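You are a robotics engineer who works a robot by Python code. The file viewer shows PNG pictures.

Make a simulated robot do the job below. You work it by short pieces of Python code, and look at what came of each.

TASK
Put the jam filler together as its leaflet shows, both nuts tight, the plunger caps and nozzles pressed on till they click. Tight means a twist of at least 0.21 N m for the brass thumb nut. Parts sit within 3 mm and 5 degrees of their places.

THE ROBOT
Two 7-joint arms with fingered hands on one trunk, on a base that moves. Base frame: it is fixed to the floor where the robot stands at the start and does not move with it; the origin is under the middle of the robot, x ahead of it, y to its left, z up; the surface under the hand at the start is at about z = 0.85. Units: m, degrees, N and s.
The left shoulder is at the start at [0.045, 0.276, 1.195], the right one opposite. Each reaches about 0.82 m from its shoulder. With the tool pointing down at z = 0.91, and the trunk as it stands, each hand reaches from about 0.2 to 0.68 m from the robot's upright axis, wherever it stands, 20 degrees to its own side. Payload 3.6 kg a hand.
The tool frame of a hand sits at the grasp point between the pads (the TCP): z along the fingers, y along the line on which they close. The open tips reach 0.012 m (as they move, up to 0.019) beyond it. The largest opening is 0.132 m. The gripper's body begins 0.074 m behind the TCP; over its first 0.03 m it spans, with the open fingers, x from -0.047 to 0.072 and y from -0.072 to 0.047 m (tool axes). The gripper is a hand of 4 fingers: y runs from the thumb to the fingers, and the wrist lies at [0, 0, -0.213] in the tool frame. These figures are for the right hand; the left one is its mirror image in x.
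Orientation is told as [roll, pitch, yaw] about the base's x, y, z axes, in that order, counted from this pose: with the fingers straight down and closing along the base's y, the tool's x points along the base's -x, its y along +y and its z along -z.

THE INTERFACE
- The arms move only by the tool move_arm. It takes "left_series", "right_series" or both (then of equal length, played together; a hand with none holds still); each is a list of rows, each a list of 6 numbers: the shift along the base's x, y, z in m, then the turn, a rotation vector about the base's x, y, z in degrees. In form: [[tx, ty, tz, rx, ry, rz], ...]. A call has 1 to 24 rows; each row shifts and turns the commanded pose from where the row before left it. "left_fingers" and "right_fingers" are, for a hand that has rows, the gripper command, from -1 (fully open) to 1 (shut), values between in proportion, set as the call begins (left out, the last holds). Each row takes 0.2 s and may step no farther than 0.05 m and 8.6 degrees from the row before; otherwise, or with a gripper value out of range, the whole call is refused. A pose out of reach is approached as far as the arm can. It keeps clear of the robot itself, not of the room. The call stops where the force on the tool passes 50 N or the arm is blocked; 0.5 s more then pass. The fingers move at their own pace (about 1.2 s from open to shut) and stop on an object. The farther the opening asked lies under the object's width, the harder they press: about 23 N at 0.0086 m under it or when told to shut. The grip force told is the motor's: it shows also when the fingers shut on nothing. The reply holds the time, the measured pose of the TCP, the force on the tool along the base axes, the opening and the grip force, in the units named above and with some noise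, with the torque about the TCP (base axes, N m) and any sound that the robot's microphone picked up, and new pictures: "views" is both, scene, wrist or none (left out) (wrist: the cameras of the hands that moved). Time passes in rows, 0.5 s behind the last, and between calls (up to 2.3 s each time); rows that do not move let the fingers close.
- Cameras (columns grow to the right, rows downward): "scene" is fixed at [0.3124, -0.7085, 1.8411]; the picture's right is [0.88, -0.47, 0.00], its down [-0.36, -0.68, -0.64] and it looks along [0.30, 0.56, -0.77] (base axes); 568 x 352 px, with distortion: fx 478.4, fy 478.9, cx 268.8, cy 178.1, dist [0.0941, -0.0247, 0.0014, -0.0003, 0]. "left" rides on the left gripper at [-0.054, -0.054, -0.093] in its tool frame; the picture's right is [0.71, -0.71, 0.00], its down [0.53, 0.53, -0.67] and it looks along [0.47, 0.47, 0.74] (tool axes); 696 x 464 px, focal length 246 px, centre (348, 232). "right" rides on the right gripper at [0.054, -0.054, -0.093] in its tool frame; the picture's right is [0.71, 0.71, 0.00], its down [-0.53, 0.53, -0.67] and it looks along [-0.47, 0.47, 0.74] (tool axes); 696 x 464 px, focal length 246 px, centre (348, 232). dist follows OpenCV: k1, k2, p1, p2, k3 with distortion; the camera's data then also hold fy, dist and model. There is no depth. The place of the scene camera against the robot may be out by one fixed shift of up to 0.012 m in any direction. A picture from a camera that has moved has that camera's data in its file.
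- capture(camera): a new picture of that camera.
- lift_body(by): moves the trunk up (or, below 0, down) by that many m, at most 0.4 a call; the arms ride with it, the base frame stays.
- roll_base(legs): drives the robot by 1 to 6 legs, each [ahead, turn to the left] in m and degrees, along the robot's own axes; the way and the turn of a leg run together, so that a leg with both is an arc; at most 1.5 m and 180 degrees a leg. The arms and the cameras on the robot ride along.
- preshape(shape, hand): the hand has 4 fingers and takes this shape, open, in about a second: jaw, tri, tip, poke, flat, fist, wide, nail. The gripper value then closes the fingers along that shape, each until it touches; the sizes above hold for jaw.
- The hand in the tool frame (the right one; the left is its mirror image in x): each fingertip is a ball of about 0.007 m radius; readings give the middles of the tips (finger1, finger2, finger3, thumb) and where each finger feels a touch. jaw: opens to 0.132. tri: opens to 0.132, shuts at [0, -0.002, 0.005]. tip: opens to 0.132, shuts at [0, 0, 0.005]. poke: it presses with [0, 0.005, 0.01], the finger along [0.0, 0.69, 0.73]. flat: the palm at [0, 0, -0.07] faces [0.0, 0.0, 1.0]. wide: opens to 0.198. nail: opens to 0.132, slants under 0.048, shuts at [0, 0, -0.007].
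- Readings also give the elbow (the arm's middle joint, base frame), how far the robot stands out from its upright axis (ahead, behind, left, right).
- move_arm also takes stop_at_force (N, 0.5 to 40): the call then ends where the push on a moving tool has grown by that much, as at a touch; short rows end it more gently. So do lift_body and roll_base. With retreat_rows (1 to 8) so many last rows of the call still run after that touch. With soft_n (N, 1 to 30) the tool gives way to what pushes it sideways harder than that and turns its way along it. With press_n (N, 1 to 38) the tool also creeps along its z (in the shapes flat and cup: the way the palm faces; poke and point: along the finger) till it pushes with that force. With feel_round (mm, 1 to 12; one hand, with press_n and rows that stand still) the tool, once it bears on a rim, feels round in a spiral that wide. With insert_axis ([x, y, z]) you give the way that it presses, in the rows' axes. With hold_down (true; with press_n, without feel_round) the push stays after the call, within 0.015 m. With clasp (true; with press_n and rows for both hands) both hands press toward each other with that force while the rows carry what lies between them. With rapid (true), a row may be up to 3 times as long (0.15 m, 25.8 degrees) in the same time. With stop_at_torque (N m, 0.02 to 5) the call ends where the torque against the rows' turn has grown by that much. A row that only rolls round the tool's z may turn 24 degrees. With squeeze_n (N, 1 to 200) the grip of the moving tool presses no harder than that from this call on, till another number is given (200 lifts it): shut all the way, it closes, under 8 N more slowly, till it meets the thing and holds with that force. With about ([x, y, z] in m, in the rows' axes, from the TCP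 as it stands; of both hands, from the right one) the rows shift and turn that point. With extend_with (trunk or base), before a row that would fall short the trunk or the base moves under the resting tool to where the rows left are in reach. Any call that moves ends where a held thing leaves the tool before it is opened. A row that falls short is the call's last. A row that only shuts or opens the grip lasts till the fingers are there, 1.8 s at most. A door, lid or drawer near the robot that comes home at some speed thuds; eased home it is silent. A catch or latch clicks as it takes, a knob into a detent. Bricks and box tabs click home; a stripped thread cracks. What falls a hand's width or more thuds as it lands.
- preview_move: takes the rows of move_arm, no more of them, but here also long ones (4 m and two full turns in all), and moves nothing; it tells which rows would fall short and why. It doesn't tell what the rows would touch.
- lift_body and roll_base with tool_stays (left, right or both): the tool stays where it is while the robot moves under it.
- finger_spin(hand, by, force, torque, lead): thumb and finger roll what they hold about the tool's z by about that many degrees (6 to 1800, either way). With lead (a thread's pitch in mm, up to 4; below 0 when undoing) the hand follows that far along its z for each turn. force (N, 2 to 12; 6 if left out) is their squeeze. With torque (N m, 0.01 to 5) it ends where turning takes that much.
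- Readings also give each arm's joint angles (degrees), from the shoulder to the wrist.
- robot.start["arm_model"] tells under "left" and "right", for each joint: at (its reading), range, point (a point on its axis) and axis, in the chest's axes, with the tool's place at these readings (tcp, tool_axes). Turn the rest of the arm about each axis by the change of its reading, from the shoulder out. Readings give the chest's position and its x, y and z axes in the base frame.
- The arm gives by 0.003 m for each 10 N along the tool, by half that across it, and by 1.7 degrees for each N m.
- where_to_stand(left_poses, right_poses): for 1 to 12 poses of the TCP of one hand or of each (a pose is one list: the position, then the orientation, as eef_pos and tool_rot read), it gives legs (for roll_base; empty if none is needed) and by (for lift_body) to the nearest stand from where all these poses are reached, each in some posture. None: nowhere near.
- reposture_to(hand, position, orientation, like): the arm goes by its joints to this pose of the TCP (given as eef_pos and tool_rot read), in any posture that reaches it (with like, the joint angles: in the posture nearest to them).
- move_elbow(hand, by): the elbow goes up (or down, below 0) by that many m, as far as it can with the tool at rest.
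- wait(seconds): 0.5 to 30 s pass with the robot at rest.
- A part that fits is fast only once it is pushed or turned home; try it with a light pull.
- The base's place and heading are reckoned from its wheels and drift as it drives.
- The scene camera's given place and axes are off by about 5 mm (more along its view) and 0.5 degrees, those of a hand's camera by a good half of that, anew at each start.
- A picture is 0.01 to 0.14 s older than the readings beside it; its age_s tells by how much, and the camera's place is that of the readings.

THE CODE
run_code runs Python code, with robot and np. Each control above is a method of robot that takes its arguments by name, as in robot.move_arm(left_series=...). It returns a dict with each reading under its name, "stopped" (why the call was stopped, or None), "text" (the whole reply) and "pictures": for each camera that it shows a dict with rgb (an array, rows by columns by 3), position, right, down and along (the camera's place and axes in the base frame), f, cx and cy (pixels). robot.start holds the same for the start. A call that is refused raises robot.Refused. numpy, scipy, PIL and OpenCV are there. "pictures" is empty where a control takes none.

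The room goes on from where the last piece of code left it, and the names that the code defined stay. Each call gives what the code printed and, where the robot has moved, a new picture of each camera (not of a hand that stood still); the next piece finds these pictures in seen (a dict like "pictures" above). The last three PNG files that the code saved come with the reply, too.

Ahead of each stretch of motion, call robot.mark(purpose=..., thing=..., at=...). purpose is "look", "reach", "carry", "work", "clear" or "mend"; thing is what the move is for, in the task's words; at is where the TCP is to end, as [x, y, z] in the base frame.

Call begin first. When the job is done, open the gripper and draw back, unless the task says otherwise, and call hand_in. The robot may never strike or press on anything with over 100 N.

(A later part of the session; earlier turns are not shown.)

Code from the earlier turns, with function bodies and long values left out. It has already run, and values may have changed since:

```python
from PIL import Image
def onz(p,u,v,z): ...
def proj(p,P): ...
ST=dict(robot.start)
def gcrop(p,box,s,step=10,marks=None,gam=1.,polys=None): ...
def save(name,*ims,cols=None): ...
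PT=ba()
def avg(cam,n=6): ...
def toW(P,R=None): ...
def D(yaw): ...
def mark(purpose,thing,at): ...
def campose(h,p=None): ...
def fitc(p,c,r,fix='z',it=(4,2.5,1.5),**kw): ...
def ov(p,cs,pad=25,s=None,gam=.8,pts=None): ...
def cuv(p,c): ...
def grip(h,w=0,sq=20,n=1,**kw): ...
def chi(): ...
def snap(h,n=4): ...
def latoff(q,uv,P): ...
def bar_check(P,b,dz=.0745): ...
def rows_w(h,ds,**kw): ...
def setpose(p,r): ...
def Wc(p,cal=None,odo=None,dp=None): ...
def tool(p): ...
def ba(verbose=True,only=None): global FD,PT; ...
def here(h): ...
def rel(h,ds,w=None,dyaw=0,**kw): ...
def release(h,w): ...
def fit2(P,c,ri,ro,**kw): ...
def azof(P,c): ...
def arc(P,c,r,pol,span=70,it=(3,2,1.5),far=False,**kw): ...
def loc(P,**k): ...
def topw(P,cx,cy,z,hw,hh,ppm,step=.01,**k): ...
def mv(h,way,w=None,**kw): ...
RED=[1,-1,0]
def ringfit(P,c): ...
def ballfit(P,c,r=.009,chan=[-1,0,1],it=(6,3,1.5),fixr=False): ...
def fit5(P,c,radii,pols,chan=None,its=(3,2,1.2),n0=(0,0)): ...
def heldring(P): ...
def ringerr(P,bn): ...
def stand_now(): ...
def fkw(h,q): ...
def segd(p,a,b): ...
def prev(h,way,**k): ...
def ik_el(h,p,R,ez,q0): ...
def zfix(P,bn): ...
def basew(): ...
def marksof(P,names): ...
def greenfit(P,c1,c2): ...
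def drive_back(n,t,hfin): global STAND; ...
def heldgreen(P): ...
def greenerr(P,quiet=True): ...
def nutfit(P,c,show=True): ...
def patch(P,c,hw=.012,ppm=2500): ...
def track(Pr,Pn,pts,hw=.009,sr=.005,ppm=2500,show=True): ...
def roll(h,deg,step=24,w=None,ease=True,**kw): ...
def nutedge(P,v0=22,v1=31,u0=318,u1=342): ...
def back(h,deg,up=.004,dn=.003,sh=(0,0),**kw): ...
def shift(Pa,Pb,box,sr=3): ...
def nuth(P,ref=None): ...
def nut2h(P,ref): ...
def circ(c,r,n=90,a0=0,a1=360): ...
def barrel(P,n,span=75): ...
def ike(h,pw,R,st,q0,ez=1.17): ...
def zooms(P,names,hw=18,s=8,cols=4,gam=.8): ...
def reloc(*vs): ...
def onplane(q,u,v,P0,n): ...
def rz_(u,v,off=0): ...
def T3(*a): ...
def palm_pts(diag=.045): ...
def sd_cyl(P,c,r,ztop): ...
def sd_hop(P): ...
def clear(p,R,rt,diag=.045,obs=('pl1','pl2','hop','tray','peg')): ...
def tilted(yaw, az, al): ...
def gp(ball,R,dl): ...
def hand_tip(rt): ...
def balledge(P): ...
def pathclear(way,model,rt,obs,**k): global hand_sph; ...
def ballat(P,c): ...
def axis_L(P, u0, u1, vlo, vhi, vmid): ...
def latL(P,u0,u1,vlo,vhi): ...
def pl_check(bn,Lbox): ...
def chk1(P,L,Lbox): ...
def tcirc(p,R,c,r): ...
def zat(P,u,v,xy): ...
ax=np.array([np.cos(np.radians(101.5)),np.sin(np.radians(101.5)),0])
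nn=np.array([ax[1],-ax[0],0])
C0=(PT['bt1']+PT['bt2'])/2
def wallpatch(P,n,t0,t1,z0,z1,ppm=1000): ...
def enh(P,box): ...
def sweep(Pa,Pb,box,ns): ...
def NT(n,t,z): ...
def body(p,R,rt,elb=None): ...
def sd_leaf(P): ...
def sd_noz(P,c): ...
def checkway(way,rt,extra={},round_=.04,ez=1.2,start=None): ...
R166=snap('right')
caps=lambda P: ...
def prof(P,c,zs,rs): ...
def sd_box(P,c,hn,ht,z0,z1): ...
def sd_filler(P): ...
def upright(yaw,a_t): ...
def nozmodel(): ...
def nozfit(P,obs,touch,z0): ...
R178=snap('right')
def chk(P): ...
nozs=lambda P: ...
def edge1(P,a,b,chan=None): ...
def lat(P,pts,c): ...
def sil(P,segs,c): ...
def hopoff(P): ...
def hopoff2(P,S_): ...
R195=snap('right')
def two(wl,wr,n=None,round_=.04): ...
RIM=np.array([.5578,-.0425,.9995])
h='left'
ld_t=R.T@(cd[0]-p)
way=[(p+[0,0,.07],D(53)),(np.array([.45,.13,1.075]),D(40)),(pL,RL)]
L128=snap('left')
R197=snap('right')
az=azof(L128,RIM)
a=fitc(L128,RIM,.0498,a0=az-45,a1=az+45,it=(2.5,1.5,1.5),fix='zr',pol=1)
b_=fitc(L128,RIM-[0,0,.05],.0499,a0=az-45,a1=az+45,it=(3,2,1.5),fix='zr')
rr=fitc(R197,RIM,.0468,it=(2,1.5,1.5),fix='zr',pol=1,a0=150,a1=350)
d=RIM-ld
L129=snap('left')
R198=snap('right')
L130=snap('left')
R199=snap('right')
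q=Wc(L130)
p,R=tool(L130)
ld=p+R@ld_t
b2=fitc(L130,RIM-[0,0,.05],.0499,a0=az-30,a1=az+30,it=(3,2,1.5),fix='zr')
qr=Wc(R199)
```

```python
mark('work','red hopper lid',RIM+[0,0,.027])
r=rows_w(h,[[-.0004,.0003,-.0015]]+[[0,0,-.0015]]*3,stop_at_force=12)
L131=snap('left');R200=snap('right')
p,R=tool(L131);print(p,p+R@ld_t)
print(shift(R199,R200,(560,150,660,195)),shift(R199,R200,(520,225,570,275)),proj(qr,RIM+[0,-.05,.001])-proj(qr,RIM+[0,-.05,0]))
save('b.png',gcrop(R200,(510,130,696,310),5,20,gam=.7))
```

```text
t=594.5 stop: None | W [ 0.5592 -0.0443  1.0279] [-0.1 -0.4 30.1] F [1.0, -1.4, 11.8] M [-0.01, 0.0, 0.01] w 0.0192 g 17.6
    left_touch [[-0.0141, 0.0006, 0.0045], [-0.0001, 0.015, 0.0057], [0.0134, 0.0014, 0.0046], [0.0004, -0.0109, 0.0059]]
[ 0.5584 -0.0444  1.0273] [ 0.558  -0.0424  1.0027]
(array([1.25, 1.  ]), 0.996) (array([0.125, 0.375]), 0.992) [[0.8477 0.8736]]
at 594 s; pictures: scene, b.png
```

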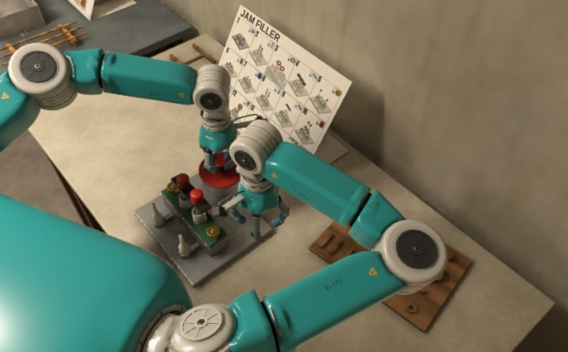

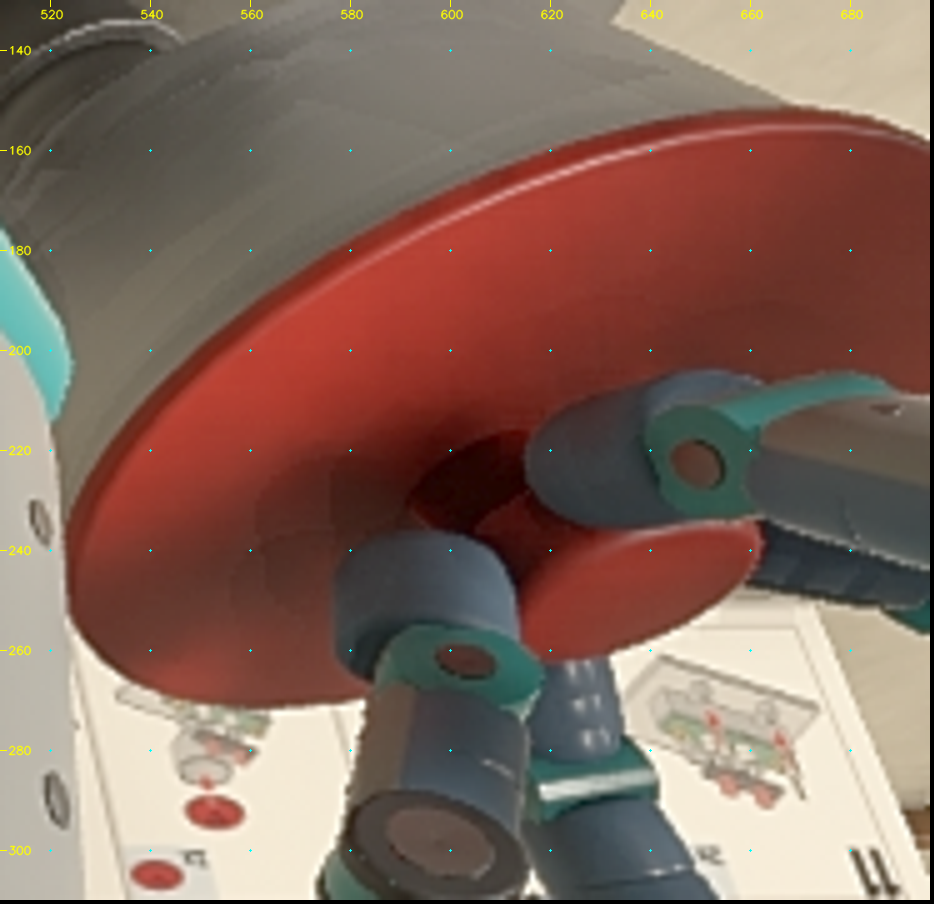

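```python
r=rows_w(h,[[0,0,.0028],[0,0,.0027]])
p,R=toW(*here(h))
mark('clear','red hopper lid',np.array([.45,.13,1.09]))
r=release(h,.046)
r=rows_w(h,[[0,0,.008],[0,0,.02],[0,0,.017]])
L132=snap('left');R201=snap('right')
q=Wc(L132)
cd=fitc(L132,np.r_[RIM[:2],1.002],.0527,it=(5,3,2,1.5),chan=RED,pol=-1,fix='r');print(cd)
b2=fitc(L132,RIM-[0,0,.05],.0499,a0=az-25,a1=az+25,it=(3,2,1.5),fix='zr');print(b2)
qr=Wc(R201);print(fitc(R201,np.r_[RIM[:2],1.002],.0527,it=(4,2,1.5),chan=RED,pol=-1,fix='r'))
save('a.png',gcrop(L132,(230,35,500,300),4,20,gam=.7,polys=[proj(q,circ(cd[0],.0527))]))
save('b.png',gcrop(R201,(440,0,696,290),4,20,gam=.7))
```

```text
t=595.4 stop: None | W [ 0.5597 -0.0441  1.0284] [ 0.  -0.2 29.9] F [-0.5, -0.1, 2.4] M [-0.02, 0.01, 0.04] w 0.0191 g 17.8
    left_touch [[-0.0137, 0.0004, 0.0047], [0.0001, 0.0157, 0.0065], [0.0127, 0.0007, 0.0051], [0.0003, -0.0113, 0.0054]]
t=596.7 stop: None | W [ 0.5605 -0.0442  1.0255] [ 0.  -0.2 29.9] F [-0.4, -0.5, 0.1] M [0.03, -0.03, -0.04] w 0.0445 g 0.1
t=597.8 stop: None | W [ 0.5607 -0.0425  1.072 ] [ 0.  -0.2 29.9] F [0.4, 0.1, -0.5] M [-0.01, -0.04, 0.02] w 0.0448 g 0.0
(array([ 0.5576, -0.0419,  1.0029]), 0.0527, 72, 0.21)
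(array([ 0.556 , -0.0422,  0.9495]), 0.0499, 87, 0.06)
(array([ 0.5586, -0.0418,  1.0039]), 0.0527, 56, 0.18)
at 598 s; pictures: scene, left, a.png, b.png
```

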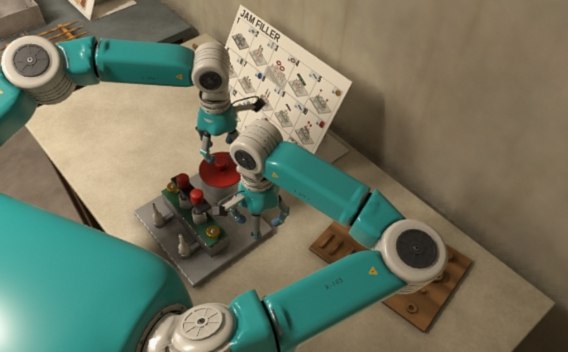

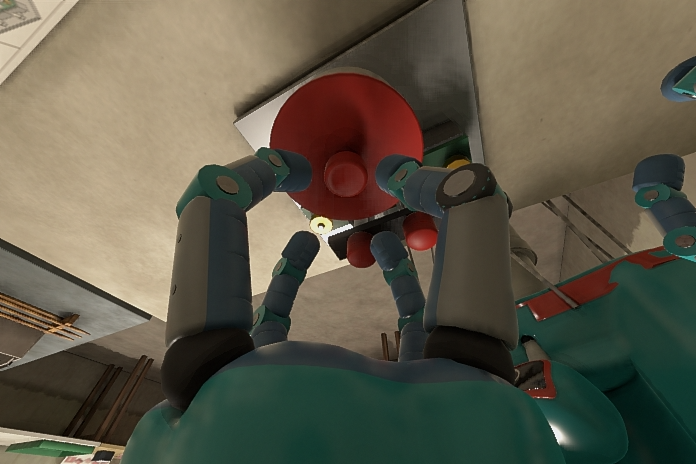

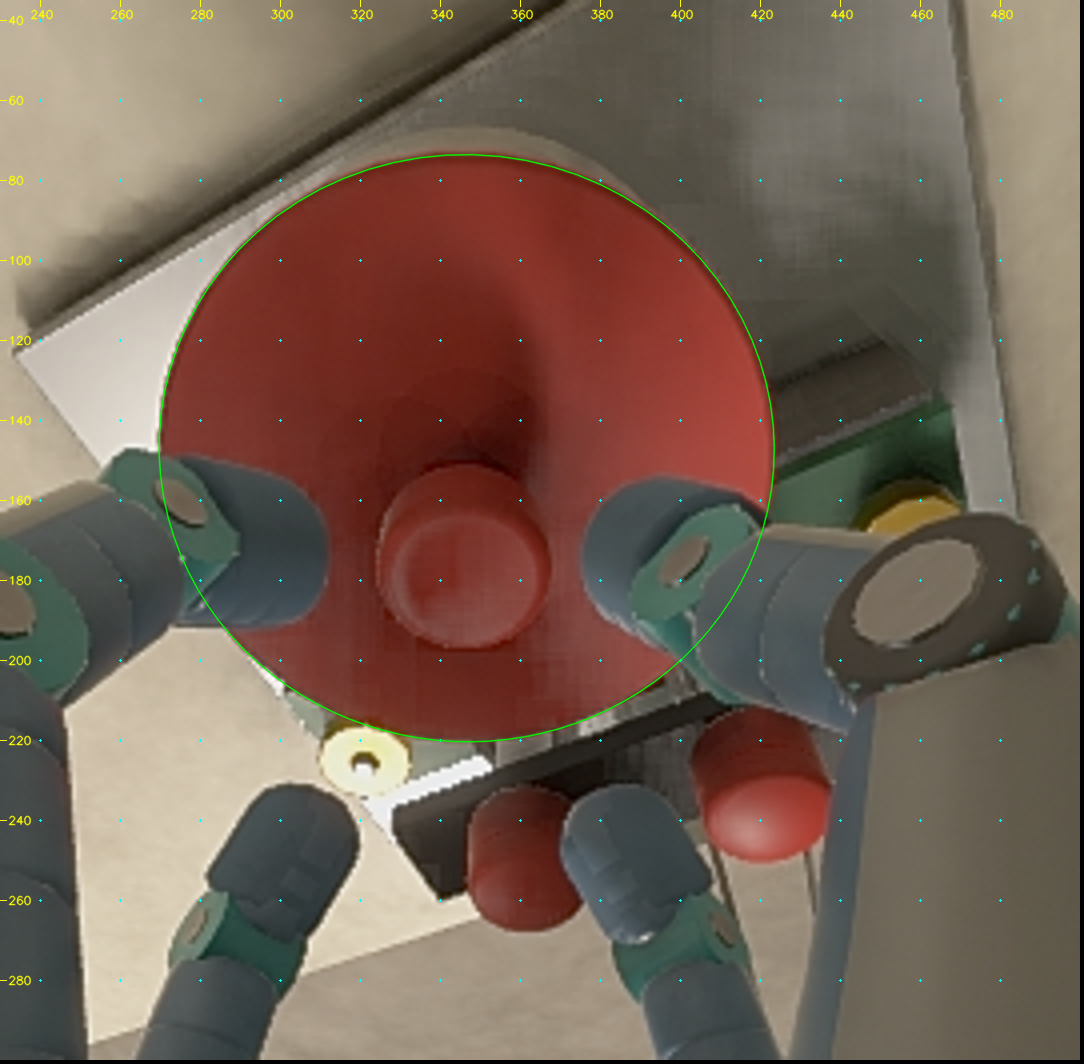

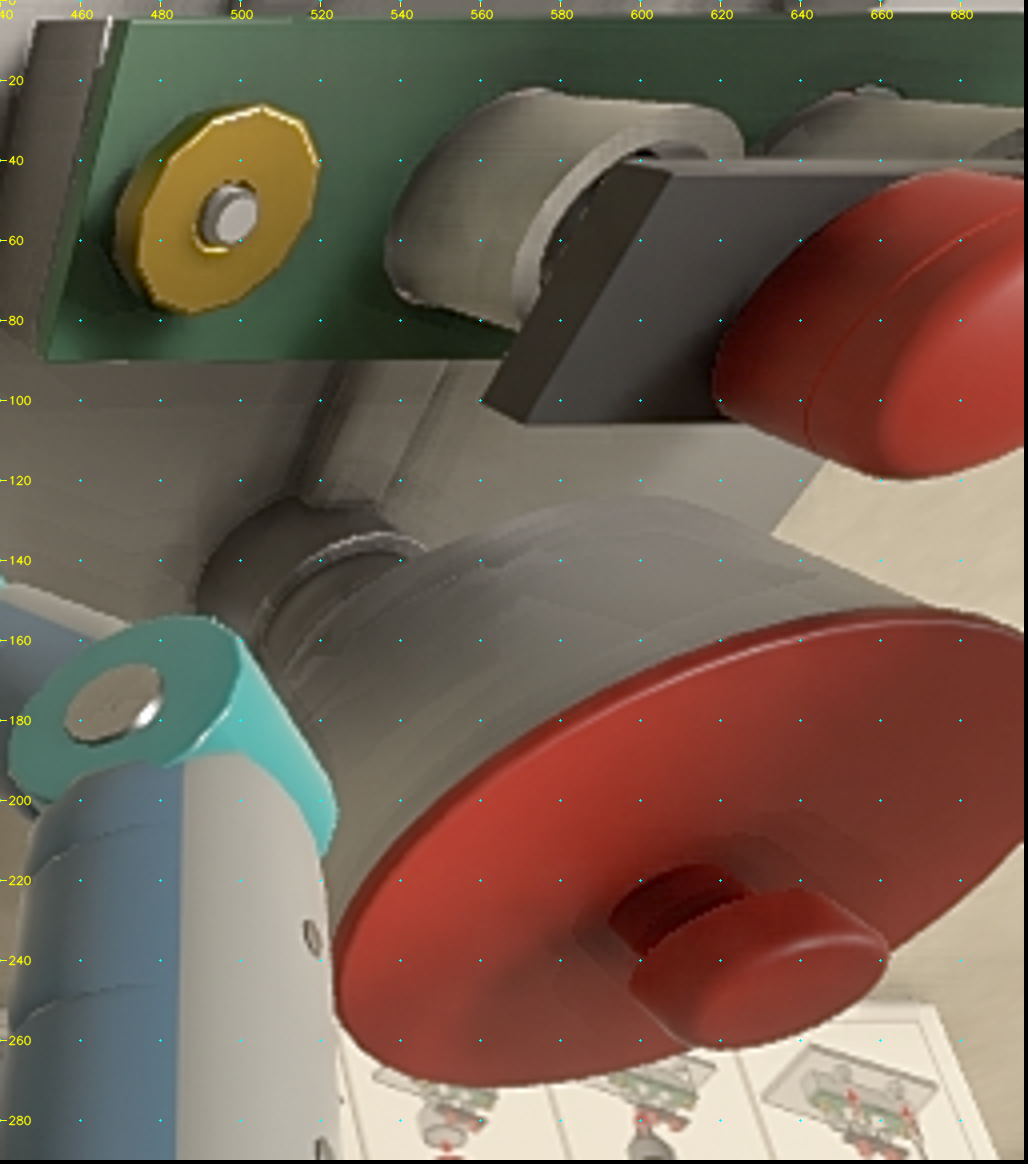

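```python
way=[(np.array([.45,.13,1.085]),D(40))]
if mv(h,way,pre=True): r=mv(h,way,w=.08)
L133=snap('left');R202=snap('right');S11=avg('scene',12)
qr=Wc(R202)
st_=onz(qr,498.7,54,.9362);off=st_-PT['studR'];print('stud offset',off)
for nm,uv,z in[('y top far',(570.5,105.5),.9914),('y top near',(608,43),.9914),('y bot far',(560.5,100.3),.9814),('y bot near',(595.5,40),.9814),('plate far',(452,89.7),.917),('plate near',(472,4.5),.917)]:
    x=onz(qr,*uv,z)-C0;print(nm,round(x@nn*1000,1),round(x@ax*1000,1))
print('stud',(st_-C0)@nn,(st_-C0)@ax)
print('barrel2',[(round((c[0]-C0)@nn*1000,1),round((c[0]-C0)@ax*1000,1)) for c in[fitc(R202,PT['bt2'],.0149,a0=185,a1=290,it=(3,2,1.5),fix='zr')]])
c=fitc(R202,np.r_[PT['bt2'][:2]+[.001,0],.9918],.0138,a0=200,a1=330,it=(6,3,1.5),fix='zr',chan=RED,pol=-1);print('cap2',(c[0]-C0)@nn,(c[0]-C0)@ax,c)
save('a.png',gcrop(S11,(125,130,285,290),6,20,gam=.8))
Image.fromarray(L133['rgb']).resize((1044,696),Image.BICUBIC).save('b.png')
```

```text
7 rows; every row is in reach
t=599.6 stop: None | W [0.4493 0.1284 1.0833] [ 0.   0.3 39.9] F [-0.1, 0.2, -0.2] M [0.02, 0.02, -0.03] w 0.0804 g 0.1
stud offset [-0.0006 -0.0007 -0.    ]
y top far 15.9 -62.3
y top near -11.2 -60.9
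y bot far 15.8 -61.3
y bot near -11.5 -59.5
plate far 24.0 -100.8
plate near -25.4 -101.4
stud -0.0009931447690155763 -0.08282295205210008
barrel2 [(np.float64(-0.2), np.float64(-29.0))]
cap2 0.0033646498063837687 -0.028777420168517056 (array([ 0.4787, -0.0874,  0.9918]), 0.0138, 90, 0.13)
at 600 s; pictures: scene, left, a.png, b.png
```

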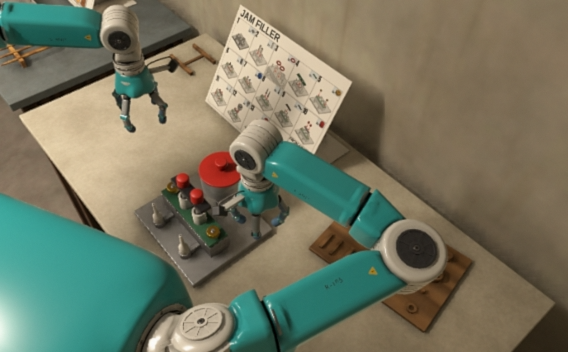

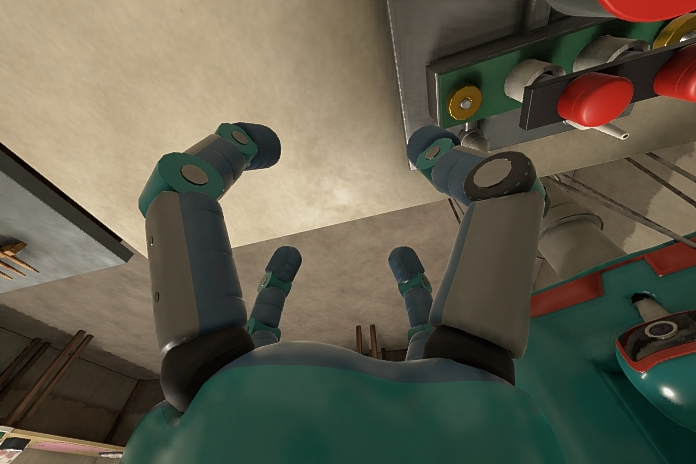

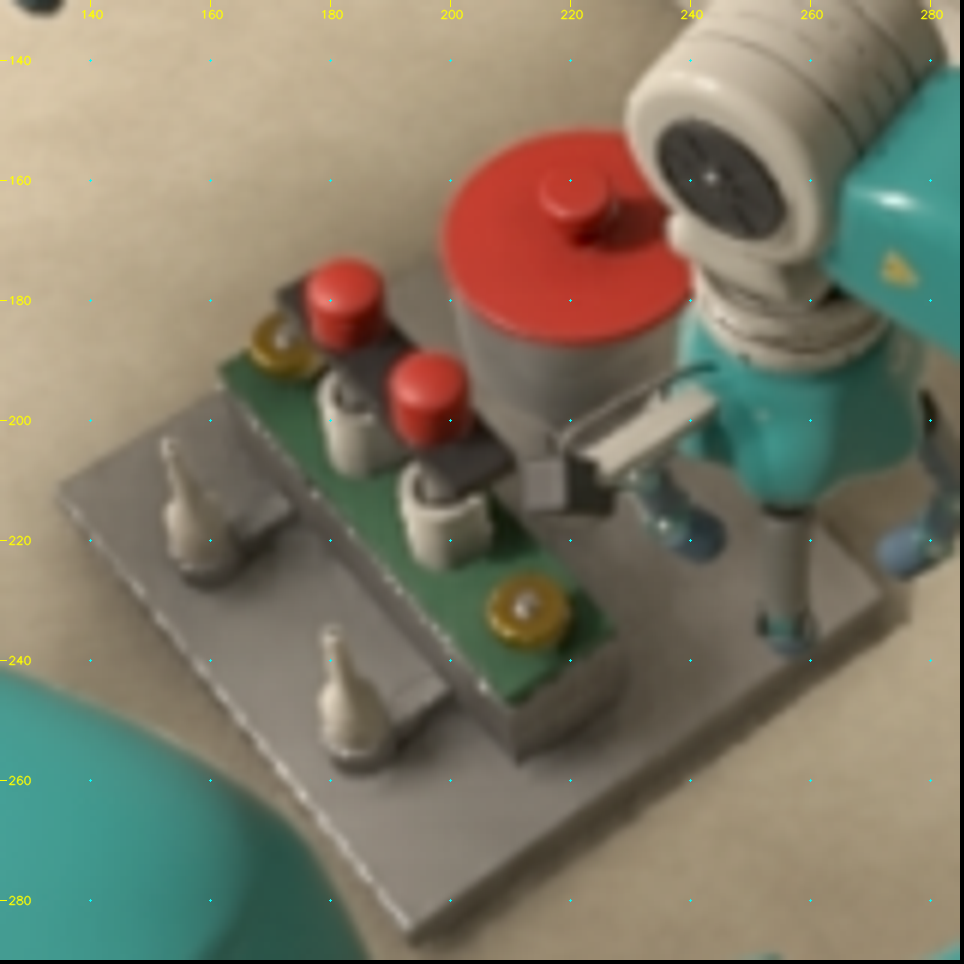

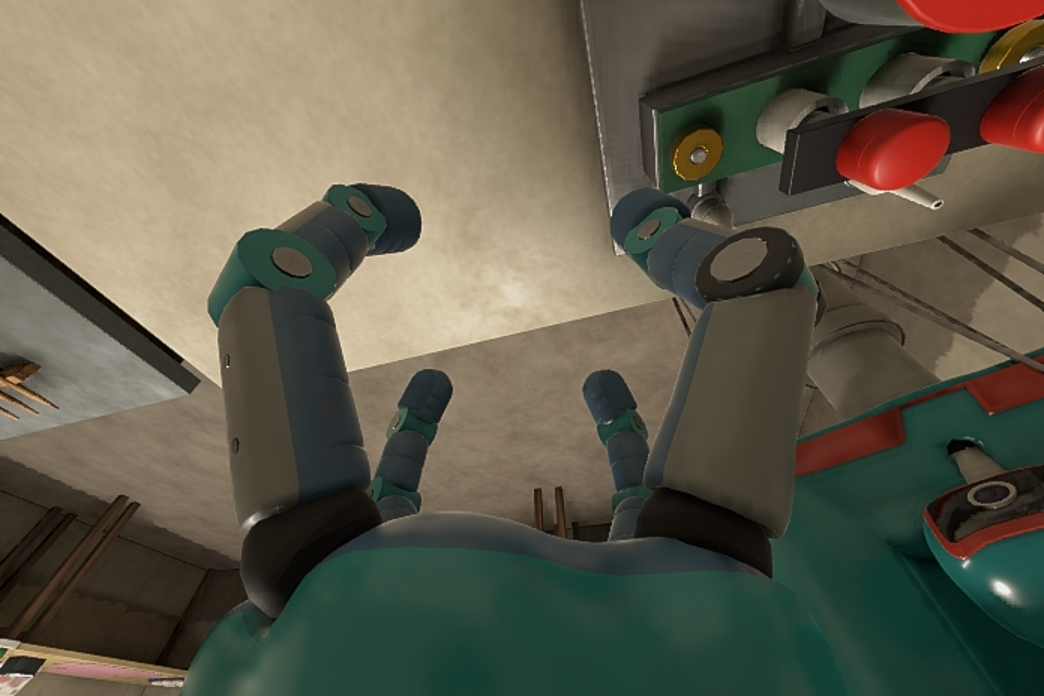

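```python
def rel(x): x=np.array(x)-C0;return (round(float(x@nn*1000),1),round(float(x@ax*1000),1))
def capfit(P,c0,it=(6,3,1.5)):
    a=azof(P,c0);b=fitc(P,np.r_[c0[:2],.9918],.0138,a0=a-60,a1=a+60,it=it,fix='zr',chan=RED,pol=-1);t=fitc(P,np.r_[b[0][:2],1.0118],.0132,a0=a+115,a1=a+245,it=it,fix='zr',chan=RED,pol=-1);return b,t
ims=[]
for nm,P,keys in[('R202',R202,['bt2']),('L133',L133,['bt1']),('R178',R178,['bt1','bt2']),('R166',R166,['bt1'])]:
    q=Wc(P);polys=[]
    for k in keys:
        b,t=capfit(P,PT[k]+nn*.002);a=azof(P,PT[k])
        br=fitc(P,PT[k],.0149,a0=a-80,a1=a+80,it=(3,2,1.5),fix='zr');bb=fitc(P,np.r_[PT[k][:2],.917],.0149,a0=a-70,a1=a+70,it=(3,2,1.5),fix='zr')
        print(nm,k,'cam az',round(a),'cap bot',rel(b[0]),b[2:],'top',rel(t[0]),t[2:],'barrel top',rel(br[0]),br[2:],'foot',rel(bb[0]),bb[2:])
        polys+=[proj(q,circ(c[0],c[1])) for c in(b,t,br,bb)]
    U=np.vstack(polys);u0,v0=np.maximum(U.min(0)-10,0).astype(int);u1,v1=np.minimum(U.max(0)+10,[696,464]).astype(int)
    ims.append(gcrop(P,(u0,v0,u1,v1),min(5,600/(u1-u0)),20,gam=.7,polys=polys))
save('a.png',*ims,cols=2)
```

```text
R202 bt2 cam az -87 cap bot (3.4, -28.8) (90, 0.12) top (3.7, -27.1) (17, 0.01) barrel top (-0.1, -29.0) (75, 0.06) foot (-0.2, -30.0) (85, 0.23)
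L133 bt1 cam az 68 cap bot (3.5, 27.5) (90, 0.07) top (2.9, 26.2) (90, 0.08) barrel top (0.3, 27.6) (70, 0.09) foot (-1.4, 27.0) (90, 0.1)
R178 bt1 cam az -120 cap bot (3.0, 27.0) (89, 0.1) top (3.7, 27.7) (90, 0.03) barrel top (1.2, 27.2) (54, 0.06) foot (0.3, 25.8) (80, 0.14)
R178 bt2 cam az -150 cap bot (2.2, -28.6) (90, 0.05) top (3.1, -28.4) (90, 0.02) barrel top (-0.2, -28.7) (73, 0.07) foot (-0.5, -29.1) (70, 0.08)
R166 bt1 cam az 19 cap bot (3.5, 27.1) (90, 0.06) top (3.2, 27.2) (90, 0.07) barrel top (-1.3, 29.3) (66, 0.22) foot (1.0, 25.8) (83, 0.15)
at 600 s; pictures: a.png
```

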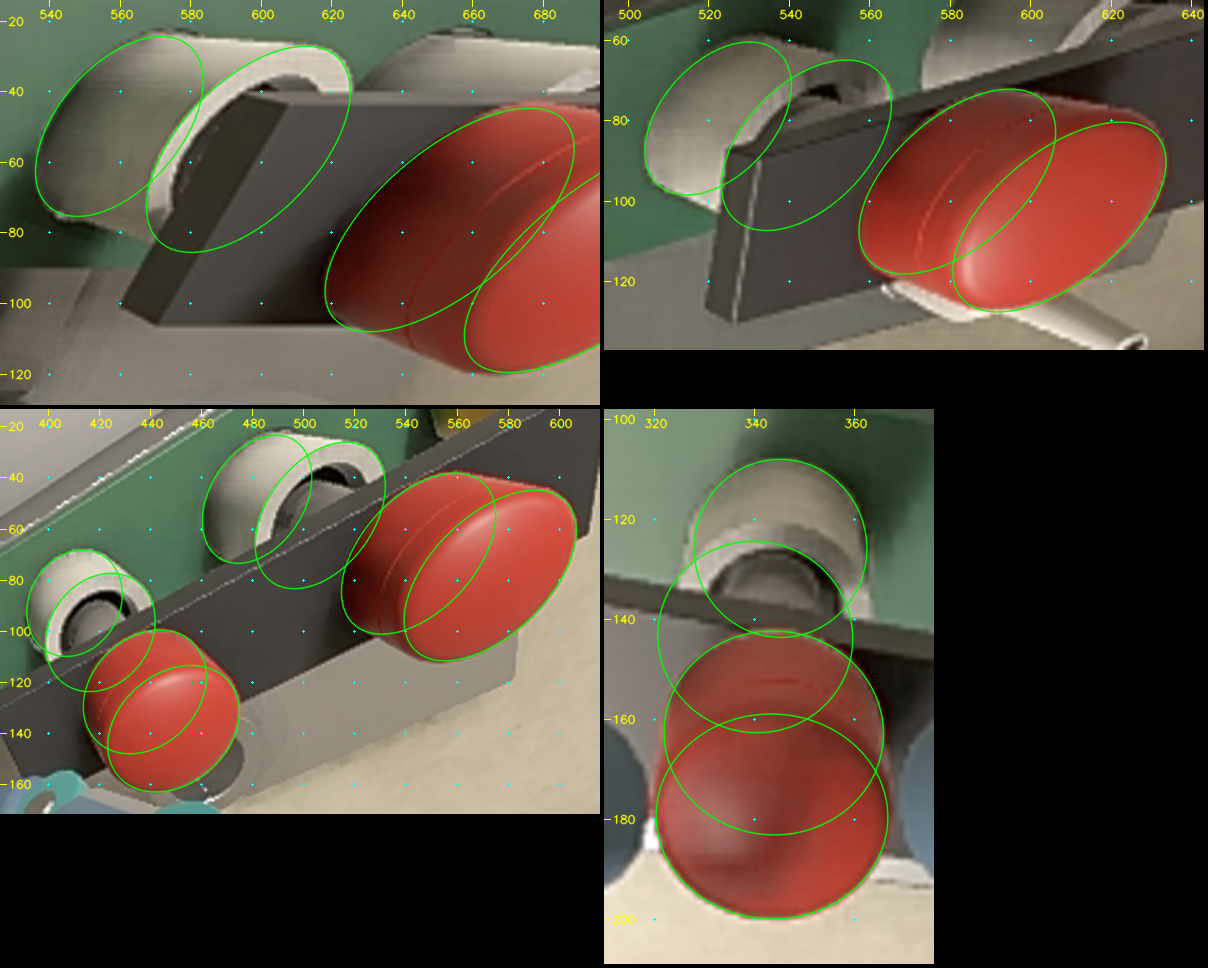

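```python
save('a.png',*zooms(L133,['studL'],hw=22,s=9),*zooms(R178,['studR'],hw=22,s=9),*zooms(R202,['studR'],hw=22,s=9),*zooms(R166,['studL','studR'],hw=22,s=9),*zooms(R195,['studR'],hw=22,s=9),cols=3)
for nm,P,uv in[('L133 L',L133,(466.7,104)),('R178 R',R178,(353,132)),('R202 R',R202,(498.7,54)),('R166 L',R166,(275.7,125)),('R166 R',R166,(469,156)),('R195 R',R195,(256.7,216))]:
    print(nm,rel(onz(Wc(P),*uv,.9363)))
print('PT',rel(PT['studL']),rel(PT['studR']),'sock',rel(PT['sock']),'spig',rel(PT['spigL']),rel(PT['spigR']))
for nm,uv,z in[('y top far',(533,84.7),.9914),('y top near',(526.5,130),.9914)]: print('L133',nm,rel(onz(Wc(L133),*uv,z)))
save('b.png',gcrop(L133,(420,50,560,145),7,10,gam=.7))
```

```text
L133 L (-0.5, 81.4)
R178 R (-0.5, -82.2)
R202 R (-1.0, -82.9)
R166 L (-0.1, 80.7)
R166 R (0.8, -81.6)
R195 R (0.7, -80.5)
PT (-0.2, 81.5) (-0.3, -82.3) sock (89.4, -0.3) spig (-65.2, 54.5) (-65.1, -55.3)
L133 y top far (20.1, 59.5)
L133 y top near (-10.6, 58.3)
at 600 s; pictures: a.png, b.png
```

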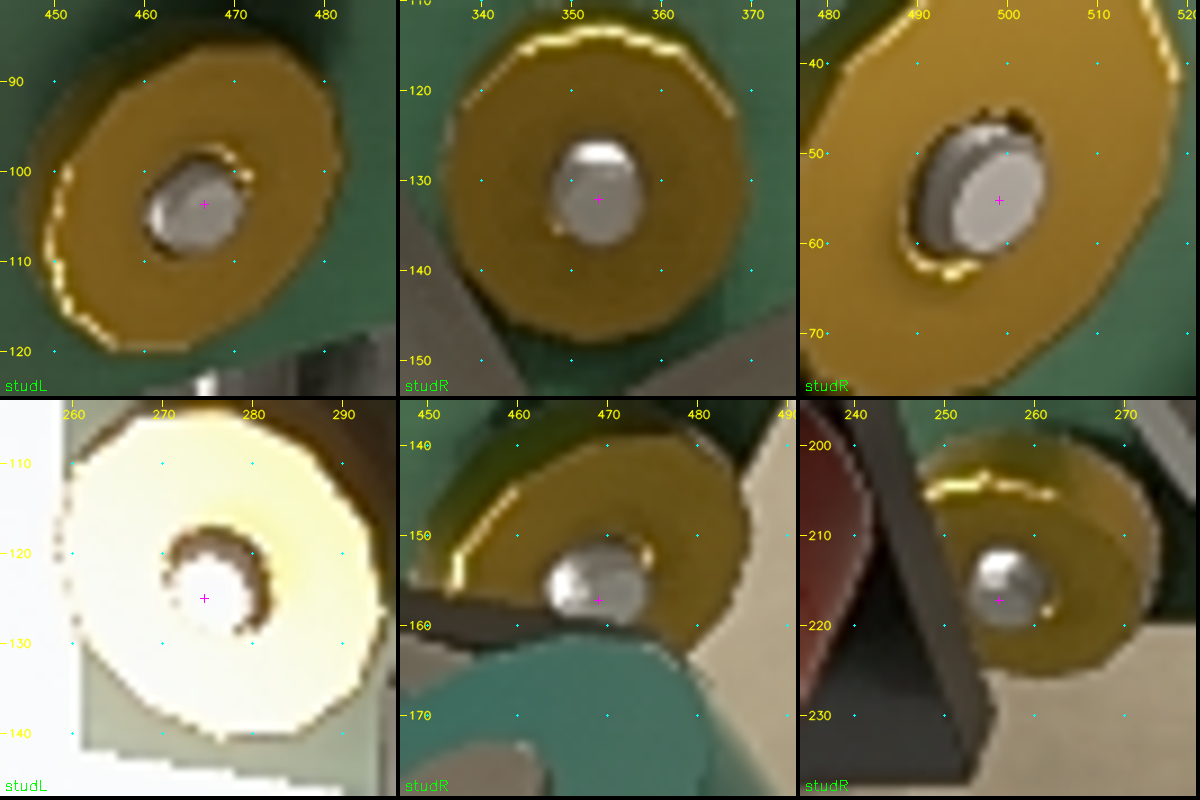

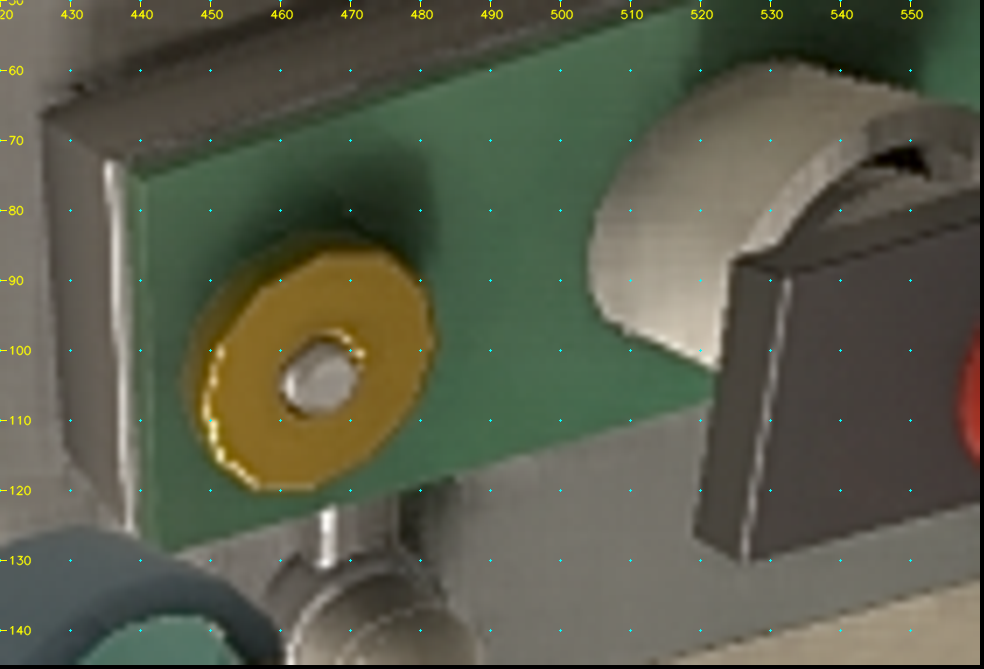

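```python
h='right'
def sd_hop2(P):
    rr=np.linalg.norm(P[:,:2]-RIM[:2],axis=1);z=P[:,2]
    d1=np.hypot(np.maximum(rr-.053,0),np.maximum(z-1.0055,0));d2=np.hypot(np.maximum(rr-.014,0),np.maximum(z-1.029,0));return np.minimum(d1,d2)
capz=lambda P:np.min([np.where(P[:,2]>.9915,sd_cyl(P,PT[k]+nn*.0035,.0139,1.0145),np.hypot(np.maximum(np.linalg.norm(P[:,:2]-(PT[k]+nn*.0035)[:2],axis=1)-.0139,0),.9915-P[:,2])) for k in('bt1','bt2')],0)
yok=lambda P:sd_box(P,C0+nn*.0028,.0135,.059,.9813,.9915)
PY=np.r_[(C0+nn*(.0028+.0135+.0072-.0495+.006))[:2],.9912];print(PY)
way=[(PY+[0,0,.056],D(326.5)),(PY,D(326.5))]
checkway(way,.070,dict(hop=sd_hop2,caps=capz,yoke=yok,noz=nozs),round_=.015)
print(mv(h,way[:1],pre=True))
pl,Rl=toW(*here('left'));print('left TCP',pl,np.linalg.norm((pl-PY)[:2]))
```

```text
[ 0.4501 -0.0638  0.9912]
leaf (0.2447, [-0.0, 0.079, -0.002], [0.497, -0.326, 1.046])
wall (0.3419, [-0.263, -0.108, -0.154], [0.463, -0.236, 1.047])
table (0.128, [0.07, -0.0, 0.005], [0.429, -0.15, 0.991])
hop (0.0158, [-0.076, -0.0, -0.017], [0.429, -0.15, 0.991])
caps (0.0126, [-0.0, 0.07, 0.005], [0.429, -0.15, 1.02])
yoke (0.006, [-0.07, 0.0, 0.005], [0.429, -0.15, 0.991])
noz (0.0331, [0.07, -0.0, 0.005], [0.429, -0.15, 0.991])
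q min [  75.   27.  -72.  102.  -89.   91. -116.    0.] max [  89.   60.  -53.  126.  -81.  102. -105.    0.] end [  89.   28.  -72.  103.  -89.   91. -105.    0.]
6 rows; every row is in reach
True
left TCP [0.4487 0.128  1.0833] 0.19184481956674035
at 600 s; pictures: scene
```

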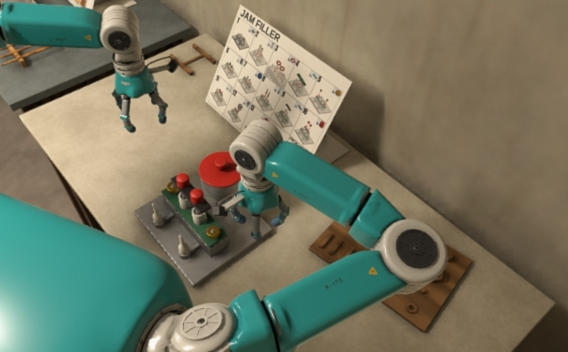

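```python
mark('mend','black yoke',PY)
r=mv(h,way[:1],w=.126,v=.035)
R203=snap('right');L134=snap('left')
p,R=tool(R203);q=Wc(R203);ql=Wc(L134);print(p,rel(p))
tips=p+np.array(ST['right_fingertips'])@R.T;print([rel(t) for t in tips])
low=tips.copy();low[:,2]=.9865
Image.fromarray(R203['rgb']).save('a.png')
save('b.png',gcrop(R203,(200,60,500,260),3.5,20,gam=.7,marks=proj(q,np.vstack([low,PT['studL'],PT['studR']]))),gcrop(L134,(430,0,696,200),3.5,20,gam=.7,marks=proj(ql,low)),cols=1)
```

```text
t=601.3 stop: None | W [ 0.4499 -0.0651  1.0457] [ -0.   -0.3 -33.7] F [-0.2, -0.3, -0.2] M [0.01, 0.0, 0.03] w 0.126 g 0.2
[ 0.449  -0.0646  1.0452] (-21.2, -0.5)
[(-70.9, 49.1), (28.3, 48.7), (27.9, -49.8), (-71.7, -48.8)]
at 601 s; pictures: scene, right, a.png, b.png
```

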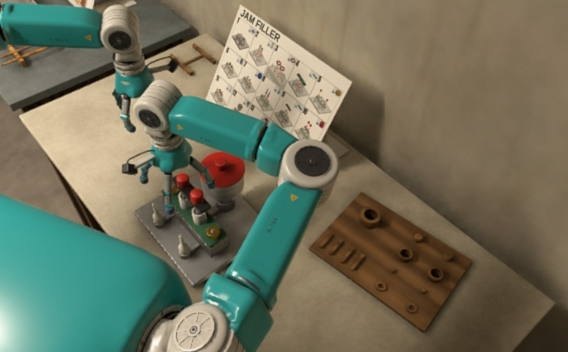

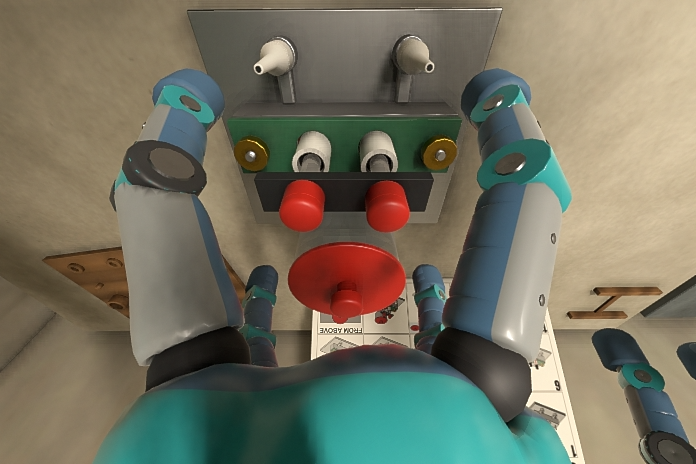

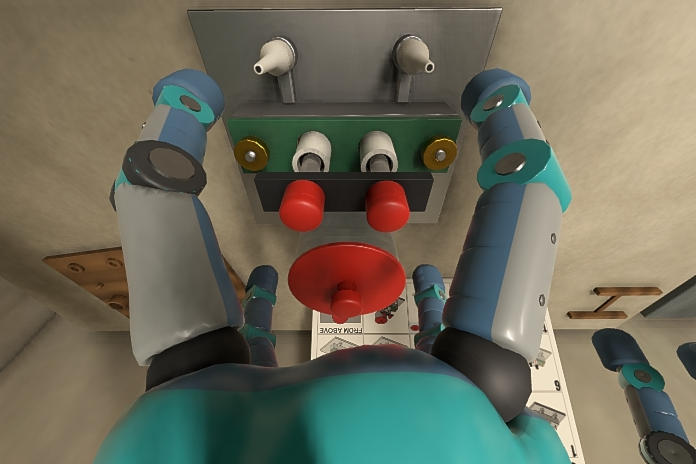

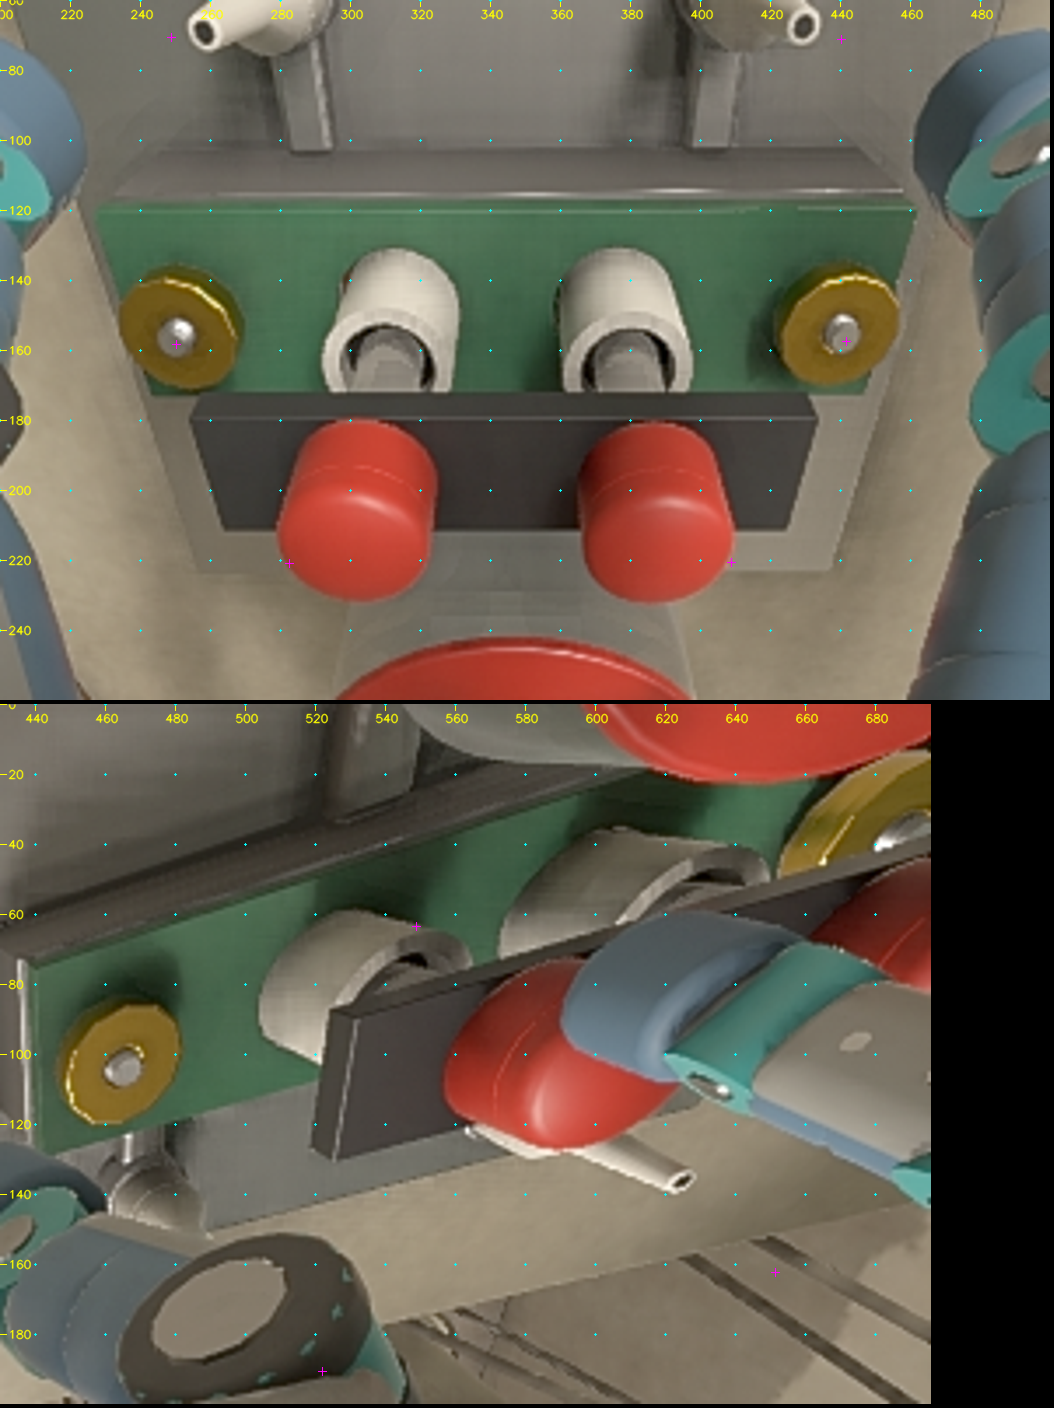

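```python
p,R=toW(*here(h))
r=rows_w(h,[[0,0,-.01],[0,0,-.018],[0,0,-.016],[0,0,.9912-p[2]+.044]],stop_at_force=2)
R204=snap('right');L135=snap('left')
p,R=tool(R204);q=Wc(R204);ql=Wc(L135);print(p,rel(p))
tips=p+np.array(ST['right_fingertips'])@R.T;print([rel(t) for t in tips],tips[:,2])
save('b.png',gcrop(R204,(170,120,530,340),3,20,gam=.7,marks=proj(q,np.vstack([tips,PT['studL'],PT['studR']]))),gcrop(L135,(430,0,696,200),4,20,gam=.7,marks=proj(ql,tips)),cols=1)
```

```text
t=604.0 stop: None | W [ 0.449  -0.0629  0.9912] [  0.1  -0.2 -33.6] F [-0.3, 0.0, 0.4] M [-0.01, 0.0, 0.0] w 0.126 g 0.0
[ 0.4484 -0.0633  0.9916] (-21.5, 0.9)
[(-71.2, 50.4), (27.9, 50.1), (27.6, -48.4), (-72.0, -47.5)] [0.9863 0.9865 0.9874 0.9858]
at 604 s; pictures: scene, right, b.png
```

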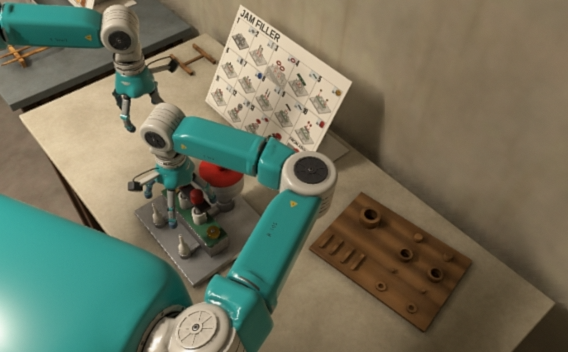

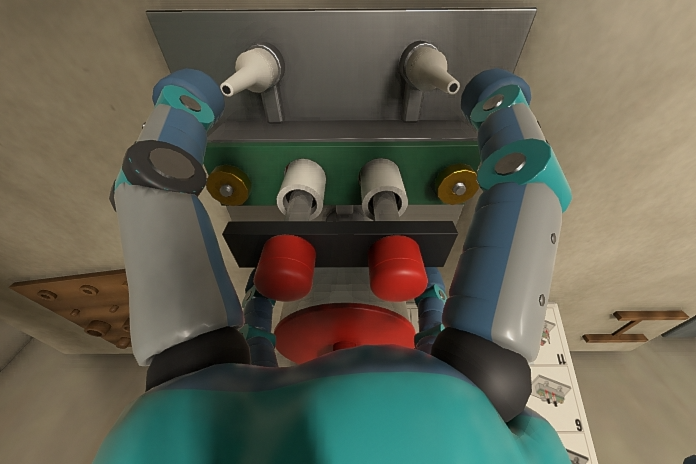

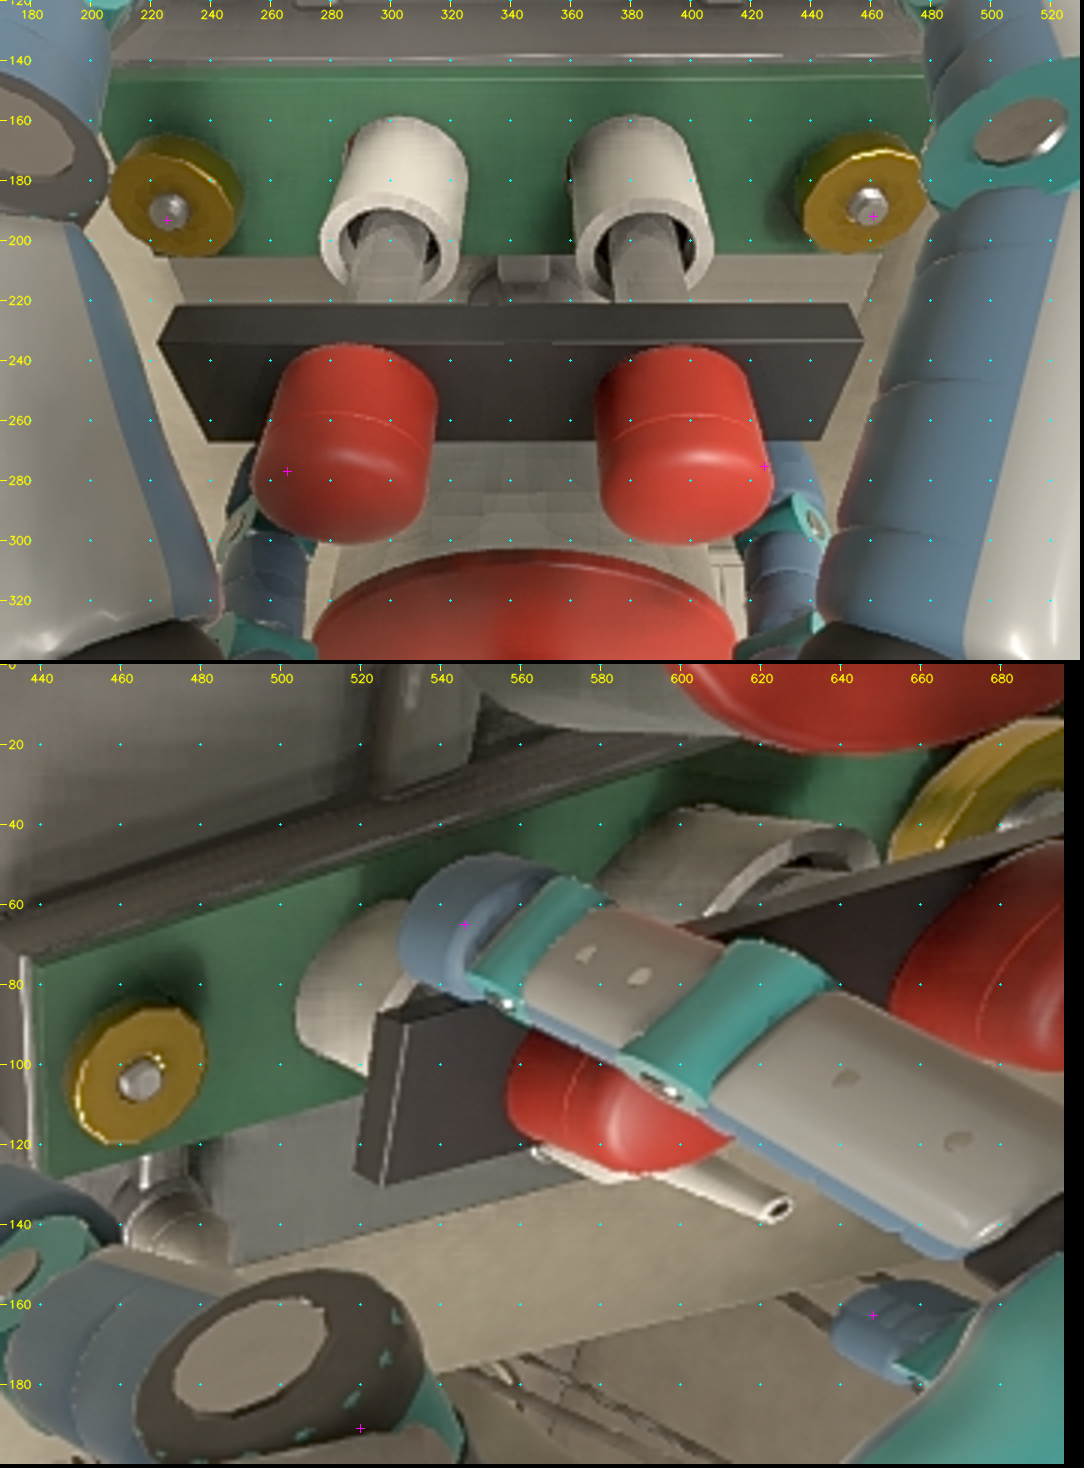

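```python
def ymeas(P):
    q=Wc(P);s0=shift(L134,P,(447,85,485,122))[0];out=[]
    for box,uv,z in[((516,112,545,136),(526.5,130),.9914),((650,75,690,104),(665,95),.9918)]:
        s,c=shift(L134,P,box,10);a=onz(Wc(L134),*uv,z);b=onz(Wc(L134),*(np.array(uv)+s-s0),z);out.append((round((b-a)@nn*1000,2),round((b-a)@ax*1000,2),c))
    return out
L134b=L134;L134=L135
r=rows_w(h,[list(-nn*d) for d in(.003,.003,.0012,.0008)],stop_at_force=2)
R205=snap('right');L136=snap('left')
p,R=tool(R205);print(rel(p),ymeas(L136))
save('b.png',gcrop(R205,(170,120,530,340),3,20,gam=.7),gcrop(L136,(430,0,696,200),4,20,gam=.7),cols=1)
```

```text
t=605.3 stop: None | W [ 0.4419 -0.0657  0.9925] [  0.1  -0.1 -33.6] F [0.9, 0.0, -0.1] M [-0.02, -0.02, 0.02] w 0.126 g 0.1
(-28.3, 0.2) [(np.float64(-2.91), np.float64(0.11), 0.951), (np.float64(-4.6), np.float64(-0.45), 0.775)]
at 605 s; pictures: scene, right, b.png
```

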